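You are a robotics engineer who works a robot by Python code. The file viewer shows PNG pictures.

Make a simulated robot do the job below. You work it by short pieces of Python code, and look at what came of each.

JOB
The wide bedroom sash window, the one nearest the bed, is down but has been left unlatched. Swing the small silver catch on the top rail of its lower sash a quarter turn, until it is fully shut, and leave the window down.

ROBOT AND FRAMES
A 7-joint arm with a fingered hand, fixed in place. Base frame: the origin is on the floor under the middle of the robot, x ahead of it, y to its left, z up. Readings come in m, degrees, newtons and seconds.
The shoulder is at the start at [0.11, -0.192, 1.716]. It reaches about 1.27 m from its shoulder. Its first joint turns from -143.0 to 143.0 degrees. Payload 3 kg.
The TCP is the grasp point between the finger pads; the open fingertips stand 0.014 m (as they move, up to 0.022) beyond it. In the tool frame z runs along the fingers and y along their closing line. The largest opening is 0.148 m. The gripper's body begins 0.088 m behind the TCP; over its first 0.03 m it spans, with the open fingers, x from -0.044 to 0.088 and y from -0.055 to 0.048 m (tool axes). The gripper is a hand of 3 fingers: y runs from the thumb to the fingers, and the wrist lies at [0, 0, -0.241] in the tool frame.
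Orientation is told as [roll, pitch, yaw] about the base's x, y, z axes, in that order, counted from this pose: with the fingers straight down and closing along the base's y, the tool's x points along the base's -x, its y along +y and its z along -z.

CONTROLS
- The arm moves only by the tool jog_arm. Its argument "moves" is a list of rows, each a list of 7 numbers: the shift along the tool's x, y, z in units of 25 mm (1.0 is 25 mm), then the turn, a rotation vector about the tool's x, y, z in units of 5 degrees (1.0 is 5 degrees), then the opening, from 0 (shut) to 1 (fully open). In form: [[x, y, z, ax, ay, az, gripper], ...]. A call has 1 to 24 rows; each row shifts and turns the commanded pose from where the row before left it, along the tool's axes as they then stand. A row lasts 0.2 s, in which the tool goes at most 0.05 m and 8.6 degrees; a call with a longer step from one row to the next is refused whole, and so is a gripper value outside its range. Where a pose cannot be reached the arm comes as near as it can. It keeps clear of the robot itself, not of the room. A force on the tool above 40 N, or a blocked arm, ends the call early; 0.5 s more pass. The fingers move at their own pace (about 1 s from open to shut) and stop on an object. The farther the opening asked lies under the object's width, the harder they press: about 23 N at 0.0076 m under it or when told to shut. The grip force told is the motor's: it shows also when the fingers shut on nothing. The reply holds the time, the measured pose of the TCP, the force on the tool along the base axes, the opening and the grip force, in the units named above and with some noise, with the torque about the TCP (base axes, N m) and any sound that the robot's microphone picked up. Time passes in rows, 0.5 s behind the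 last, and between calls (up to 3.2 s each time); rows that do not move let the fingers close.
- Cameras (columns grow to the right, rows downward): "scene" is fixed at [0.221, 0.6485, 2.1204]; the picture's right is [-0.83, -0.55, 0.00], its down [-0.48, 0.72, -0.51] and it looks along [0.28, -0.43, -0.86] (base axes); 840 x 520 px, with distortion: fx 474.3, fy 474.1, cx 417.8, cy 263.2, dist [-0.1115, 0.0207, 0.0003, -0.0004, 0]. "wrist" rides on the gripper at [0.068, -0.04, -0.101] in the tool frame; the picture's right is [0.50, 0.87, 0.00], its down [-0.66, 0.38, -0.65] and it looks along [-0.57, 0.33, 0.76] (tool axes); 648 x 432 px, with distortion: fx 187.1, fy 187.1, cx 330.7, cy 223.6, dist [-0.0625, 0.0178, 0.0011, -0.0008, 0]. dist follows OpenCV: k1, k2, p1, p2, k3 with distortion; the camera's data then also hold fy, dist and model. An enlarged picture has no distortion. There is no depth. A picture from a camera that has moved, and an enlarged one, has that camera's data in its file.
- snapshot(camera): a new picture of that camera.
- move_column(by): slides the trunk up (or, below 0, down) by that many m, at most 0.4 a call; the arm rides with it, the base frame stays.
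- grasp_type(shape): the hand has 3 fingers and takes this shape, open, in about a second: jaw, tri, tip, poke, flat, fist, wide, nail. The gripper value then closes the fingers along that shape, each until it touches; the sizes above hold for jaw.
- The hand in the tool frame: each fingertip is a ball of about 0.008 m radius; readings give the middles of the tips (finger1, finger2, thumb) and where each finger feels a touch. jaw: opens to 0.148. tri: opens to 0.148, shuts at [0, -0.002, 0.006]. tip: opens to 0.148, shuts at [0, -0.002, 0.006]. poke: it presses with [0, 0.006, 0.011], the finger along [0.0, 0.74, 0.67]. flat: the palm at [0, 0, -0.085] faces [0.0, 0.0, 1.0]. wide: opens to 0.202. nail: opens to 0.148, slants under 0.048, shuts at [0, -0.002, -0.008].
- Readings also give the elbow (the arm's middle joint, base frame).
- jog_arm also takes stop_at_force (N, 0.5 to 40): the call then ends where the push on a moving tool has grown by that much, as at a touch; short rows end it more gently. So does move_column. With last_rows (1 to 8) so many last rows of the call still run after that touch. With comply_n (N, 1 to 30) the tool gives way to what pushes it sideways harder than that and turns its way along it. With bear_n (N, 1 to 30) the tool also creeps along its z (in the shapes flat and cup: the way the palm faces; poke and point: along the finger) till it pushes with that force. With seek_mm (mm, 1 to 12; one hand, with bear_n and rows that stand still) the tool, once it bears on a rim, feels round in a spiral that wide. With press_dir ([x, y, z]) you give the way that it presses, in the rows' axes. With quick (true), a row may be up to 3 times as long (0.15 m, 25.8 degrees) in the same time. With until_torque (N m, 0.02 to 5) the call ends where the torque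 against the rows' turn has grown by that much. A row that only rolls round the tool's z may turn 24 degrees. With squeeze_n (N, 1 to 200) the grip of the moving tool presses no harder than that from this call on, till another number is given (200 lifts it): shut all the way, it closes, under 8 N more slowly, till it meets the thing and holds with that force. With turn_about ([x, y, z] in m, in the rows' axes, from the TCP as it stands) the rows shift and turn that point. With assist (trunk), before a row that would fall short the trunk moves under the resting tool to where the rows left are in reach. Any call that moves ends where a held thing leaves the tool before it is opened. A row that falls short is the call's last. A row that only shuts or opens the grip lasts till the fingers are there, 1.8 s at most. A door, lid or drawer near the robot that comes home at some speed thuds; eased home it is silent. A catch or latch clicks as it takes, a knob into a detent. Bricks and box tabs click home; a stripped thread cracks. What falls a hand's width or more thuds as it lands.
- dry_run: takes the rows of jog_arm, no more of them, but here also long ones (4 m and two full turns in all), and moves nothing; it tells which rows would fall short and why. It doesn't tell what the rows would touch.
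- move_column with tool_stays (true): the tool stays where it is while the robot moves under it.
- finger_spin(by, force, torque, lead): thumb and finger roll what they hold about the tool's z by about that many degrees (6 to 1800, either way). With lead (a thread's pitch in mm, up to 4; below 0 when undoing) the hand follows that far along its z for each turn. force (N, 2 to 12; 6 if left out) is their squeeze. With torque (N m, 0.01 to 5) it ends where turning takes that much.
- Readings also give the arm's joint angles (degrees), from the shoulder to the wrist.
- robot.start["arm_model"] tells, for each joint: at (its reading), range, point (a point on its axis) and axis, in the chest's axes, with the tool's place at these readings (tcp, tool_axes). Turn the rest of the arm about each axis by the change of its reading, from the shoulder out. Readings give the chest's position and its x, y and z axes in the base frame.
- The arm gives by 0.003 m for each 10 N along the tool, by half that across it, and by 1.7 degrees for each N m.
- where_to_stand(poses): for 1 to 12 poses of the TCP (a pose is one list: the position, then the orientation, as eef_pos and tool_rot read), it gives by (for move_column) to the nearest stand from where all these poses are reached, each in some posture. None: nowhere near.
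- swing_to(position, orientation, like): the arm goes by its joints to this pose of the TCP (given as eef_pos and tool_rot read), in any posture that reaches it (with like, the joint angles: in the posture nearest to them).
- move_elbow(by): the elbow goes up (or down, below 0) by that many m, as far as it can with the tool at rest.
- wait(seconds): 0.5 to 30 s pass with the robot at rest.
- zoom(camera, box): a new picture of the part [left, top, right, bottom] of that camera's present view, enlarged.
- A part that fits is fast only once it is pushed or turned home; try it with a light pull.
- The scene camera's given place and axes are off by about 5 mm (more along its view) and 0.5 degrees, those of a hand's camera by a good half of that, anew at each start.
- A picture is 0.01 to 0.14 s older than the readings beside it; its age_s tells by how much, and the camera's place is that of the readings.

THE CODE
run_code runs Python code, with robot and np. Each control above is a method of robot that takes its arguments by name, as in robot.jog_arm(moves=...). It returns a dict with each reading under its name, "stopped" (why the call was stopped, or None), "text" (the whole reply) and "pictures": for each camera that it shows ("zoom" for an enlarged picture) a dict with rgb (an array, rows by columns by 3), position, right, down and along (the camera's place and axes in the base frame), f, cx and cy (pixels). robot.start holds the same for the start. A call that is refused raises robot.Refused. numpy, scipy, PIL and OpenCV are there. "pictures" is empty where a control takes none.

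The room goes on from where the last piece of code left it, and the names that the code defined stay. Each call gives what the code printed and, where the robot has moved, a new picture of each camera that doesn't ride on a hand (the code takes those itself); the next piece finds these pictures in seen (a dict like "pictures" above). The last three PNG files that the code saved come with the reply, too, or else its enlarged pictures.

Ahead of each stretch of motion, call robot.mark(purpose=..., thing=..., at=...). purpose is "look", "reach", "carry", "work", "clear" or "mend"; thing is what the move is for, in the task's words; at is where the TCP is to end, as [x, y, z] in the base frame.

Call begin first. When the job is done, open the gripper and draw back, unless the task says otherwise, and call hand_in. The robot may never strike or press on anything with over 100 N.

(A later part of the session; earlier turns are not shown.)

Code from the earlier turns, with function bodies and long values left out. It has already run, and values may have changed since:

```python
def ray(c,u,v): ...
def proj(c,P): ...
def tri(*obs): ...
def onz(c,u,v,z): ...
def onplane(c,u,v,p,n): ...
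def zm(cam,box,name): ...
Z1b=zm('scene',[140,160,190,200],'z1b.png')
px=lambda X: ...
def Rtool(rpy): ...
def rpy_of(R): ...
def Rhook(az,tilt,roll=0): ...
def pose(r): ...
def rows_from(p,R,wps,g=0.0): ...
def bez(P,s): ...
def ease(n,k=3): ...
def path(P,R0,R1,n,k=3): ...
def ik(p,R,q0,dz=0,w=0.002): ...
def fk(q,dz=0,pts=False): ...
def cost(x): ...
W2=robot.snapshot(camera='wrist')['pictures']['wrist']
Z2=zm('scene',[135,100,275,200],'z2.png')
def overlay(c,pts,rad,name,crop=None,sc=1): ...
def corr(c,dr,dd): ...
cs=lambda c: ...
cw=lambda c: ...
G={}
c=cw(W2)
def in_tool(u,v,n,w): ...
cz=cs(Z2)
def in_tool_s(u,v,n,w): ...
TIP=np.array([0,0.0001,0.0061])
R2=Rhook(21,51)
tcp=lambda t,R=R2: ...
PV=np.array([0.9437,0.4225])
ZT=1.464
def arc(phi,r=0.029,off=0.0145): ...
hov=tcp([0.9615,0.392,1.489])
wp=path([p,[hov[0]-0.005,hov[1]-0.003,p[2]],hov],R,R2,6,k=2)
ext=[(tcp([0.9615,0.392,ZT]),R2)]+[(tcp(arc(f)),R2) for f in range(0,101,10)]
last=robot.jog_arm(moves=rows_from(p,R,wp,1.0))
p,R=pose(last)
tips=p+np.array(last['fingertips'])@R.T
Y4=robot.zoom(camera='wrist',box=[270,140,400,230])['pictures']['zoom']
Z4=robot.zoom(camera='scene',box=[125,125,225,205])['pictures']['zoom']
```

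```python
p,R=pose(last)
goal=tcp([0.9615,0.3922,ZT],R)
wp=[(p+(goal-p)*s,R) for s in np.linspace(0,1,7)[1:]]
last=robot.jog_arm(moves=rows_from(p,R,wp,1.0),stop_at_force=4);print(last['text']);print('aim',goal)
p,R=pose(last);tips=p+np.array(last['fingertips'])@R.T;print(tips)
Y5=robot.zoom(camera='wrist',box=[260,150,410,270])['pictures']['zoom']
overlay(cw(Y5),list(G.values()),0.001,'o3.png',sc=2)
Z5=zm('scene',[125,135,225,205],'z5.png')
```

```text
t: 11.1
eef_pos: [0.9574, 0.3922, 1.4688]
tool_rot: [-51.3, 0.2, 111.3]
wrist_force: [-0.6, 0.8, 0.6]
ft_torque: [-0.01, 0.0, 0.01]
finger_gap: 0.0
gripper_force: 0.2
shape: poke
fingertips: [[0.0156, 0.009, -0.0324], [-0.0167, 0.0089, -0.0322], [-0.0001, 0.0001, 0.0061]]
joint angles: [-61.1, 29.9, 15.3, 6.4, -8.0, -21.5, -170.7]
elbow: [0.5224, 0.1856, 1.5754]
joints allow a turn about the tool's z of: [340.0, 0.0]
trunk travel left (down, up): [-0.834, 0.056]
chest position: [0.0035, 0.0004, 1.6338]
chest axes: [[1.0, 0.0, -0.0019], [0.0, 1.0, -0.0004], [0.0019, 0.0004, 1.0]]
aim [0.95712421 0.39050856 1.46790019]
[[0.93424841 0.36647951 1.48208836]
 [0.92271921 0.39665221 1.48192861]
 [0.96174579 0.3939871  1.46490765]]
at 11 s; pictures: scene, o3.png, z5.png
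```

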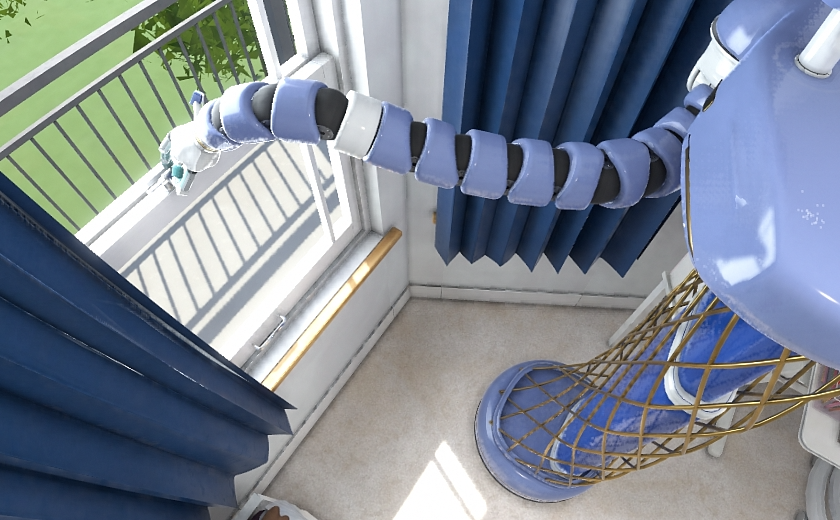

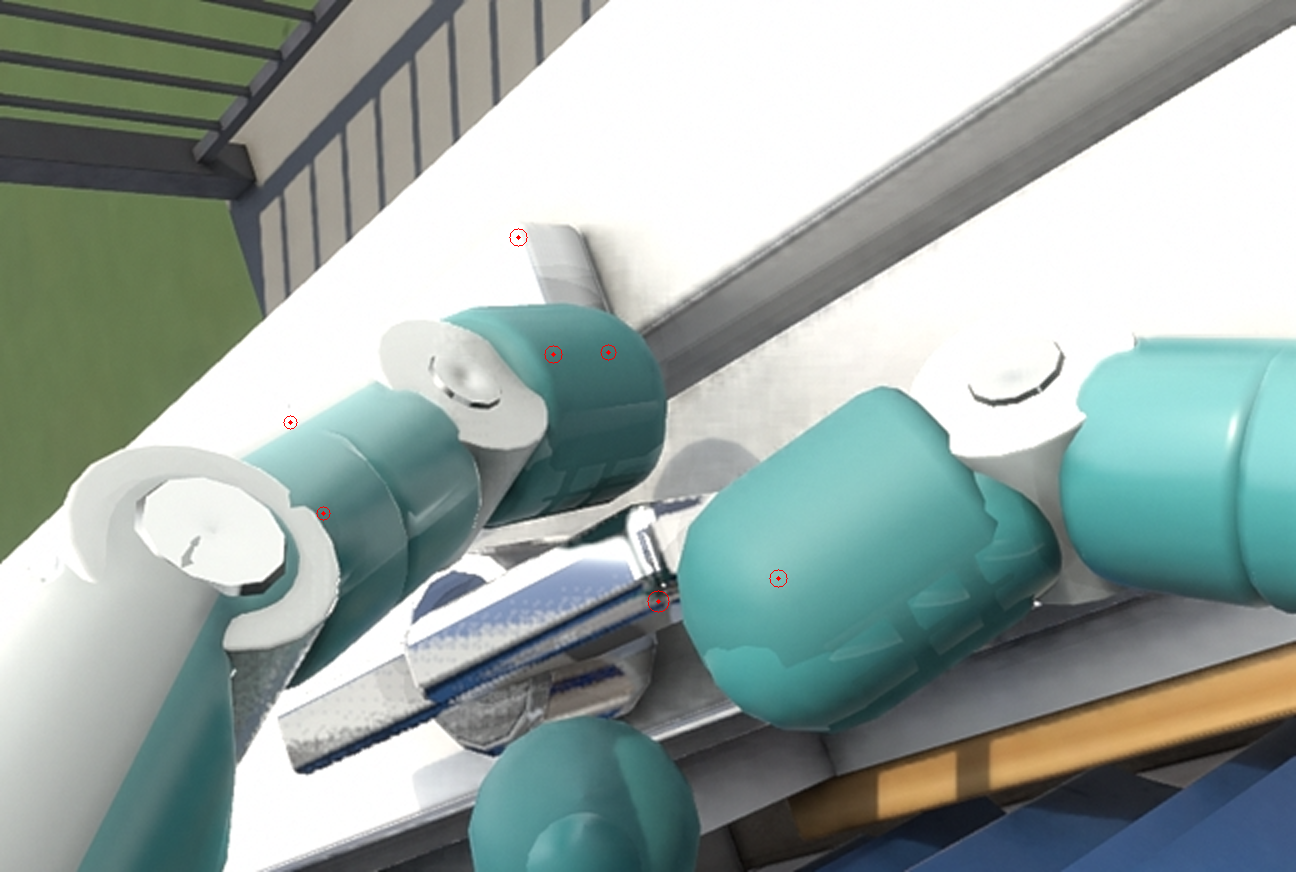

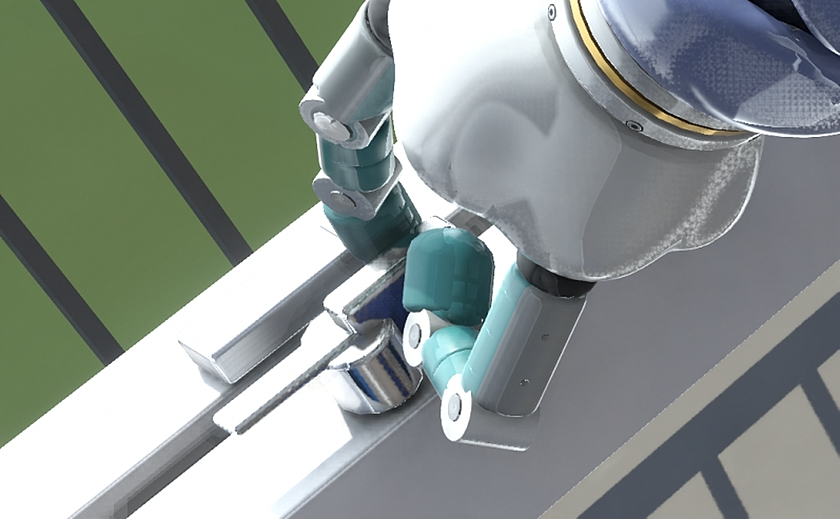

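```python
p,R=pose(last)
wp=[(tcp(arc(f,0.028,0.014),R),R) for f in np.linspace(0,88,12)]
robot.mark(purpose='work',thing='silver catch on the top rail of the lower sash',at=[float(v) for v in wp[-1][0]])
last=robot.jog_arm(moves=rows_from(p,R,wp,1.0),stop_at_force=14);print(last['text']);print('aim',wp[-1][0])
p,R=pose(last);tips=p+np.array(last['fingertips'])@R.T;print(tips)
Y6=robot.zoom(camera='wrist',box=[250,130,400,250])['pictures']['zoom']
overlay(cw(Y6),list(G.values()),0.001,'o3.png',sc=2)
Z6=zm('scene',[125,140,215,205],'z6.png')
```

```text
t: 14.2
eef_pos: [0.9113, 0.4058, 1.4669]
tool_rot: [-51.3, 0.1, 111.4]
wrist_force: [-0.7, -1.4, 0.1]
ft_torque: [0.0, 0.0, 0.0]
finger_gap: 0.0
gripper_force: 0.0
shape: poke
fingertips: [[0.0156, 0.009, -0.0324], [-0.0167, 0.0089, -0.0322], [0.0001, 0.0008, 0.0064]]
touch: [-, -, [-0.0066, -0.0035, 0.0045]]
joint angles: [-63.3, 26.8, 15.6, 11.1, -5.8, -25.4, -167.9]
elbow: [0.5012, 0.1914, 1.5342]
joints allow a turn about the tool's z of: [340.0, 0.0]
trunk travel left (down, up): [-0.834, 0.056]
chest position: [0.0033, 0.0002, 1.6338]
chest axes: [[1.0, 0.0, -0.0018], [0.0, 1.0, -0.0003], [0.0018, 0.0003, 1.0]]
aim [0.91182354 0.40583741 1.467892  ]
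[[0.88820179 0.38001757 1.4801612 ]
 [0.87661986 0.41017032 1.48005782]
 [0.91552412 0.40733934 1.46227428]]
at 14 s; pictures: scene, o3.png, z6.png
```

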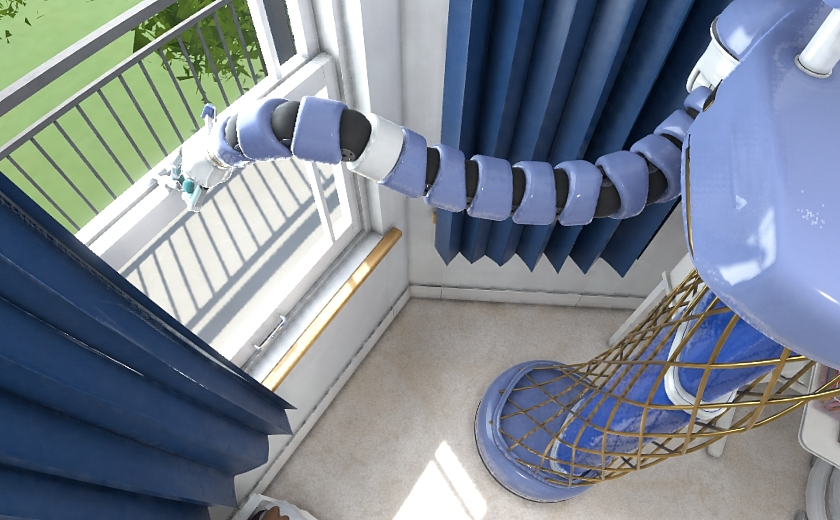

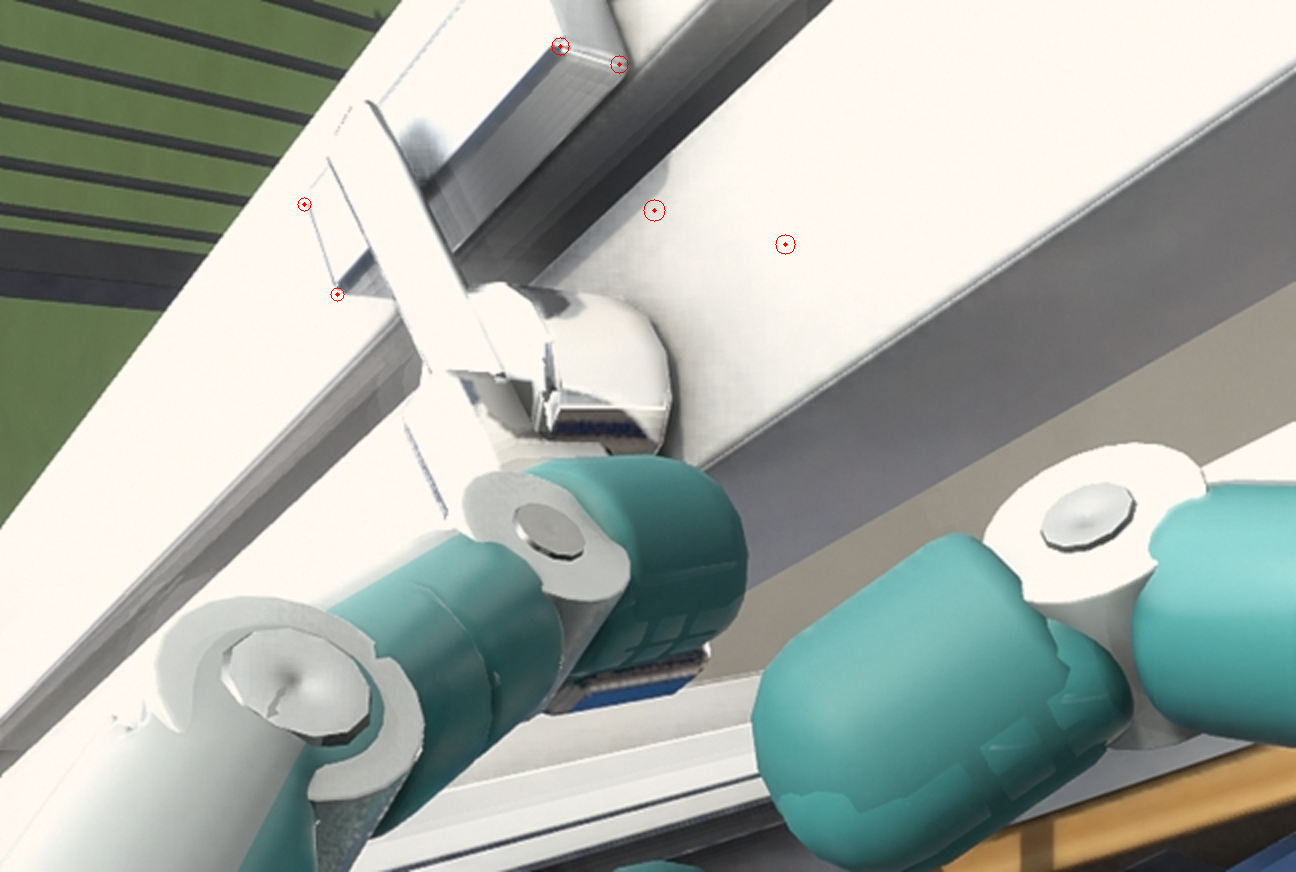

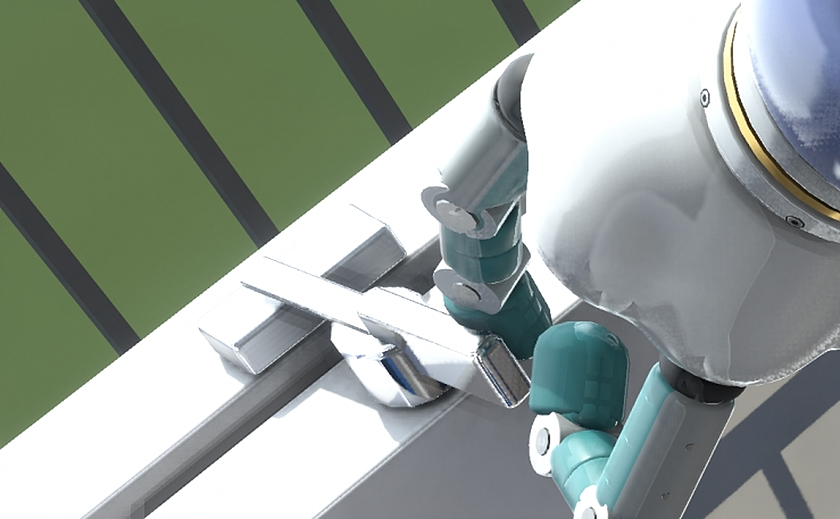

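```python
def ang(c,a,b,z):
    A=onz(c,*a,z);B=onz(c,*b,z);d=A-B;return A.round(4),B.round(4),round(float(np.degrees(np.arctan2(d[1],d[0]))),1)
print('blade wrist',ang(cw(Y6),(372/2,102/2),(500/2,373/2),1.465),ang(cw(Y6),(329/2,158/2),(430/2,370/2),1.465))
print('blade scene',ang(cs(Z6),(241,282),(362,331),1.465),ang(cs(Z6),(265,257),(360,292),1.465))
print('rail wrist',ang(cw(Y6),(704/2,467/2),(1295/2,67/2),1.4445))
print('rail scene',ang(cs(Z6),(315,518),(445,410),1.4445))
print('blade at start',ang(cs(Z1b),(213,432),(428,259),1.465))
```

```text
blade wrist (array([0.9806, 0.4247, 1.465 ]), array([0.9427, 0.4188, 1.465 ]), 8.8) (array([0.9804, 0.4351, 1.465 ]), array([0.9489, 0.4295, 1.465 ]), 10.0)
blade scene (array([0.9791, 0.4354, 1.465 ]), array([0.9416, 0.4295, 1.465 ]), 8.9) (array([0.9807, 0.4266, 1.465 ]), array([0.952 , 0.4213, 1.465 ]), 10.6)
rail wrist (array([0.9289, 0.4132, 1.4445]), array([0.9293, 0.3432, 1.4445]), 90.3)
rail scene (array([0.9264, 0.4695, 1.4445]), array([0.9264, 0.4289, 1.4445]), 89.9)
blade at start (array([0.9388, 0.463 , 1.465 ]), array([0.9385, 0.423 , 1.465 ]), 89.7)
at 14 s; pictures: none, as the robot has not moved
```

```python
p,R=pose(last)
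wp=[(p+np.array([0.0,0.0012*k,0.0001*k]),R) for k in range(1,9)]
robot.mark(purpose='work',thing='silver catch on the top rail of the lower sash',at=[float(v) for v in p+[0,0.006,0]])
last=robot.jog_arm(moves=rows_from(p,R,wp,1.0),stop_at_force=4);print(last['text'])
p,R=pose(last);tips=p+np.array(last['fingertips'])@R.T;print(tips)
Y7=robot.zoom(camera='wrist',box=[250,130,400,250])['pictures']['zoom']
overlay(cw(Y7),list(G.values()),0.001,'o3.png',sc=2)
Z7=zm('scene',[125,140,215,205],'z7.png')
```

```text
t: 16.5
eef_pos: [0.9121, 0.4114, 1.4687]
tool_rot: [-51.3, 0.2, 111.3]
wrist_force: [-0.4, -3.1, 0.0]
ft_torque: [-0.02, -0.02, 0.01]
finger_gap: 0.0
gripper_force: 0.1
shape: poke
fingertips: [[0.0156, 0.009, -0.0324], [-0.0167, 0.0089, -0.0322], [0.0001, 0.0008, 0.0064]]
touch: [-, -, [-0.0066, -0.0041, 0.0052]]
joint angles: [-63.2, 27.2, 15.2, 10.6, -6.9, -25.0, -167.6]
elbow: [0.5003, 0.1969, 1.5419]
joints allow a turn about the tool's z of: [340.0, 0.0]
trunk travel left (down, up): [-0.837, 0.053]
chest position: [0.0031, -0.0002, 1.6338]
chest axes: [[1.0, 0.0001, -0.0017], [-0.0001, 1.0, 0.0], [0.0017, 0.0, 1.0]]
stopped in row 8: the force on the tool changed by as much as was asked; the commanded pose now lies on the row's line, as far along as the tool got
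[[0.88894841 0.38567951 1.48198836]
 [0.87741921 0.41585221 1.48182861]
 [0.91632973 0.41292444 1.46407448]]
at 17 s; pictures: scene, o3.png, z7.png
```

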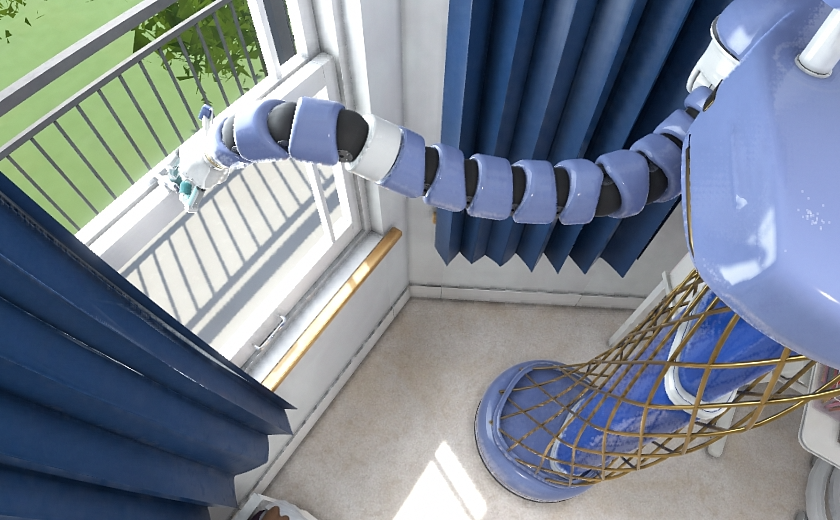

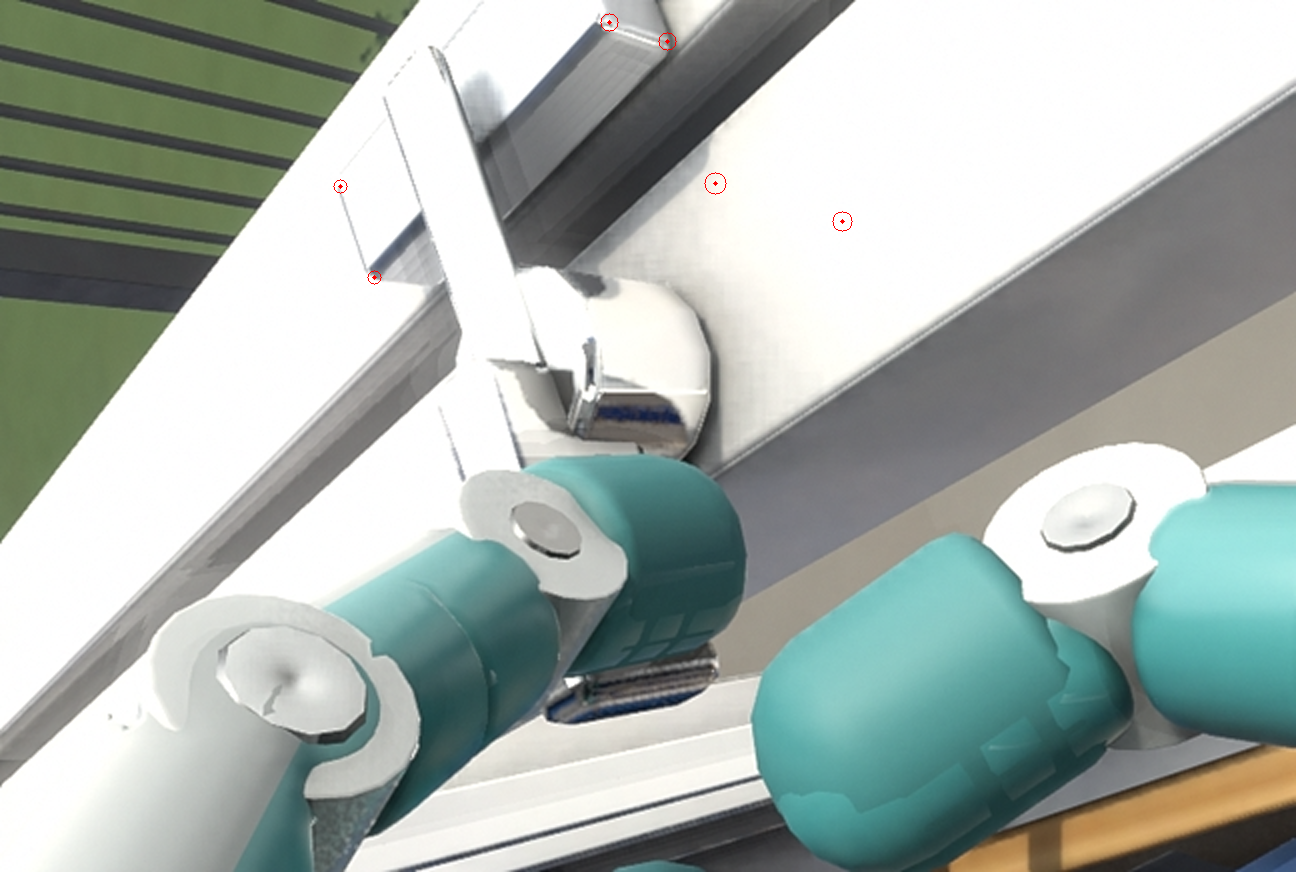

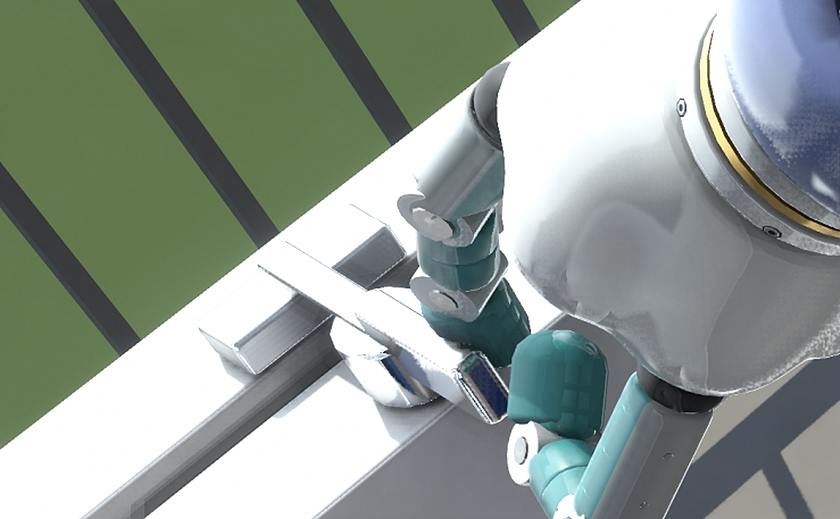

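```python
print('blade wrist',ang(cw(Y7),(434/2,46/2),(541/2,363/2),1.465),ang(cw(Y7),(385/2,97/2),(462/2,335/2),1.465))
print('blade scene',ang(cs(Z7),(258,265),(364,331),1.465),ang(cs(Z7),(287,242),(364,290),1.465))
p,R=pose(last)
pe=np.array([0.80,0.30,1.47])
wpb=path([p,p+[-0.01,-0.04,0.005],pe],R,R,9,k=3)
print(robot.dry_run(moves=rows_from(p,R,wpb,1.0))['text'])
```

```text
blade wrist (array([0.9816, 0.42  , 1.465 ]), array([0.9423, 0.4201, 1.465 ]), -0.1) (array([0.9825, 0.4302, 1.465 ]), array([0.9516, 0.4305, 1.465 ]), -0.5)
blade scene (array([0.9801, 0.4294, 1.465 ]), array([0.9412, 0.4292, 1.465 ]), 0.2) (array([0.9801, 0.4203, 1.465 ]), array([0.9517, 0.4203, 1.465 ]), 0.0)
every row is in reach
fingertips at the last pose, as now bent (base frame): [[0.777, 0.274, 1.483], [0.765, 0.305, 1.483], [0.803, 0.302, 1.465]]
at 17 s; pictures: scene
```

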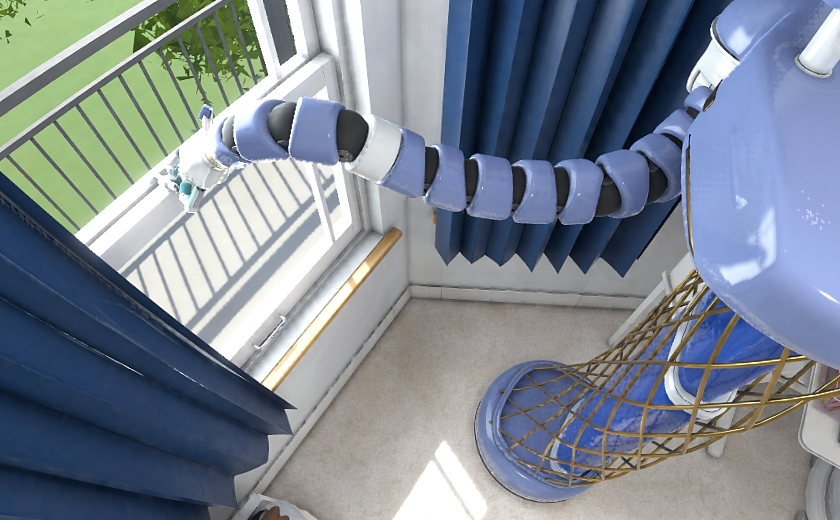

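```python
robot.mark(purpose='clear',thing='silver catch on the top rail of the lower sash',at=[float(v) for v in pe])
last=robot.jog_arm(moves=rows_from(p,R,wpb,1.0));print(last['text'])
if last['stopped'] is None:
    last=robot.grasp_type(shape='jaw');print(last['text'])
Z8=zm('scene',[125,145,205,215],'z8.png')
Z9=zm('scene',[225,290,345,365],'z9.png')
```

```text
t: 18.9
eef_pos: [0.8, 0.3006, 1.4688]
tool_rot: [-51.4, 0.1, 111.2]
wrist_force: [-0.2, 0.0, -0.3]
ft_torque: [0.03, -0.03, -0.02]
finger_gap: 0.0
gripper_force: 0.0
shape: poke
fingertips: [[0.0156, 0.009, -0.0324], [-0.0167, 0.0089, -0.0322], [0.0005, -0.0002, 0.0055]]
joint angles: [-56.0, 17.8, 20.3, 25.9, 14.7, -36.6, -156.7]
elbow: [0.493, 0.069, 1.4571]
joints allow a turn about the tool's z of: [350.0, -20.0]
trunk travel left (down, up): [-0.837, 0.053]
chest position: [0.0027, 0.0014, 1.6461]
chest axes: [[1.0, 0.0, -0.0016], [0.0, 1.0, 0.0], [0.0016, 0.0, 1.0]]
t: 19.8
eef_pos: [0.8, 0.3003, 1.4686]
tool_rot: [-51.3, 0.1, 111.3]
wrist_force: [-0.1, 0.2, 0.2]
ft_torque: [0.0, 0.02, 0.02]
finger_gap: 0.1449
gripper_force: 0.1
shape: jaw
fingertips: [[0.0698, 0.04, 0.0059], [-0.07, 0.0406, 0.0059], [0.0006, -0.0799, 0.0069]]
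joint angles: [-55.9, 17.8, 20.3, 25.8, 14.7, -36.6, -156.8]
elbow: [0.494, 0.072, 1.4567]
trunk travel left (down, up): [-0.849, 0.041]
chest position: [0.0027, 0.0013, 1.6462]
chest axes: [[1.0, 0.0, -0.0016], [0.0, 1.0, 0.0001], [0.0016, -0.0001, 1.0]]
at 20 s; pictures: scene, z8.png, z9.png
```

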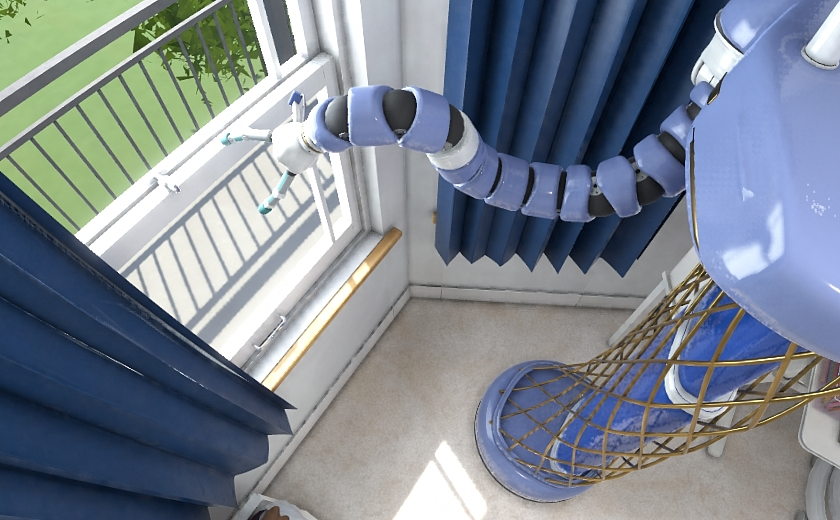

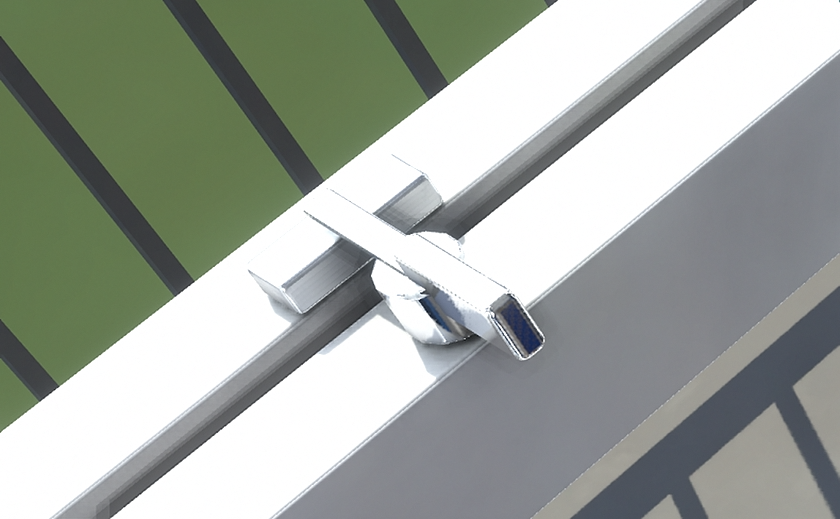

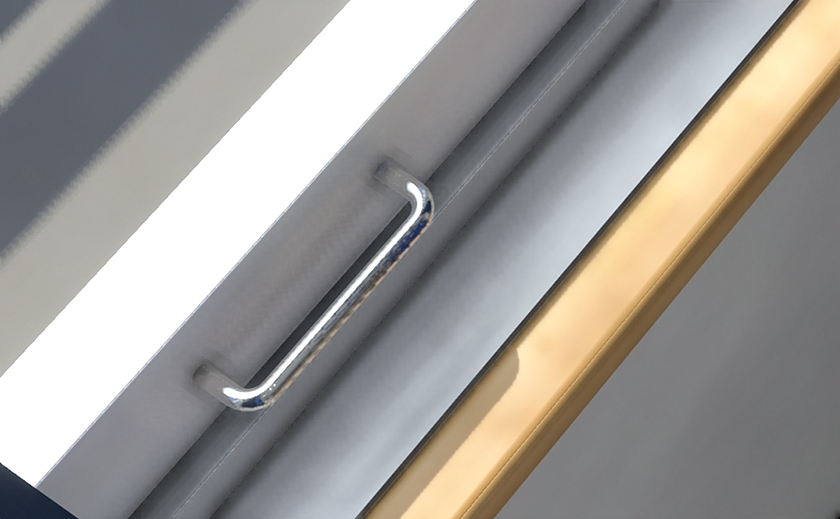

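```python
print(ang(cs(Z8),(305,211),(402,272),1.465),ang(cs(Z8),(331,189),(404,234),1.465))
```

```text
(array([0.9799, 0.4292, 1.465 ]), array([0.9418, 0.4292, 1.465 ]), -0.0) (array([0.9804, 0.4202, 1.465 ]), array([0.9517, 0.4201, 1.465 ]), 0.2)
at 20 s; pictures: none, as the robot has not moved
```

Request:
hand_in()

```text
Handed in.
```

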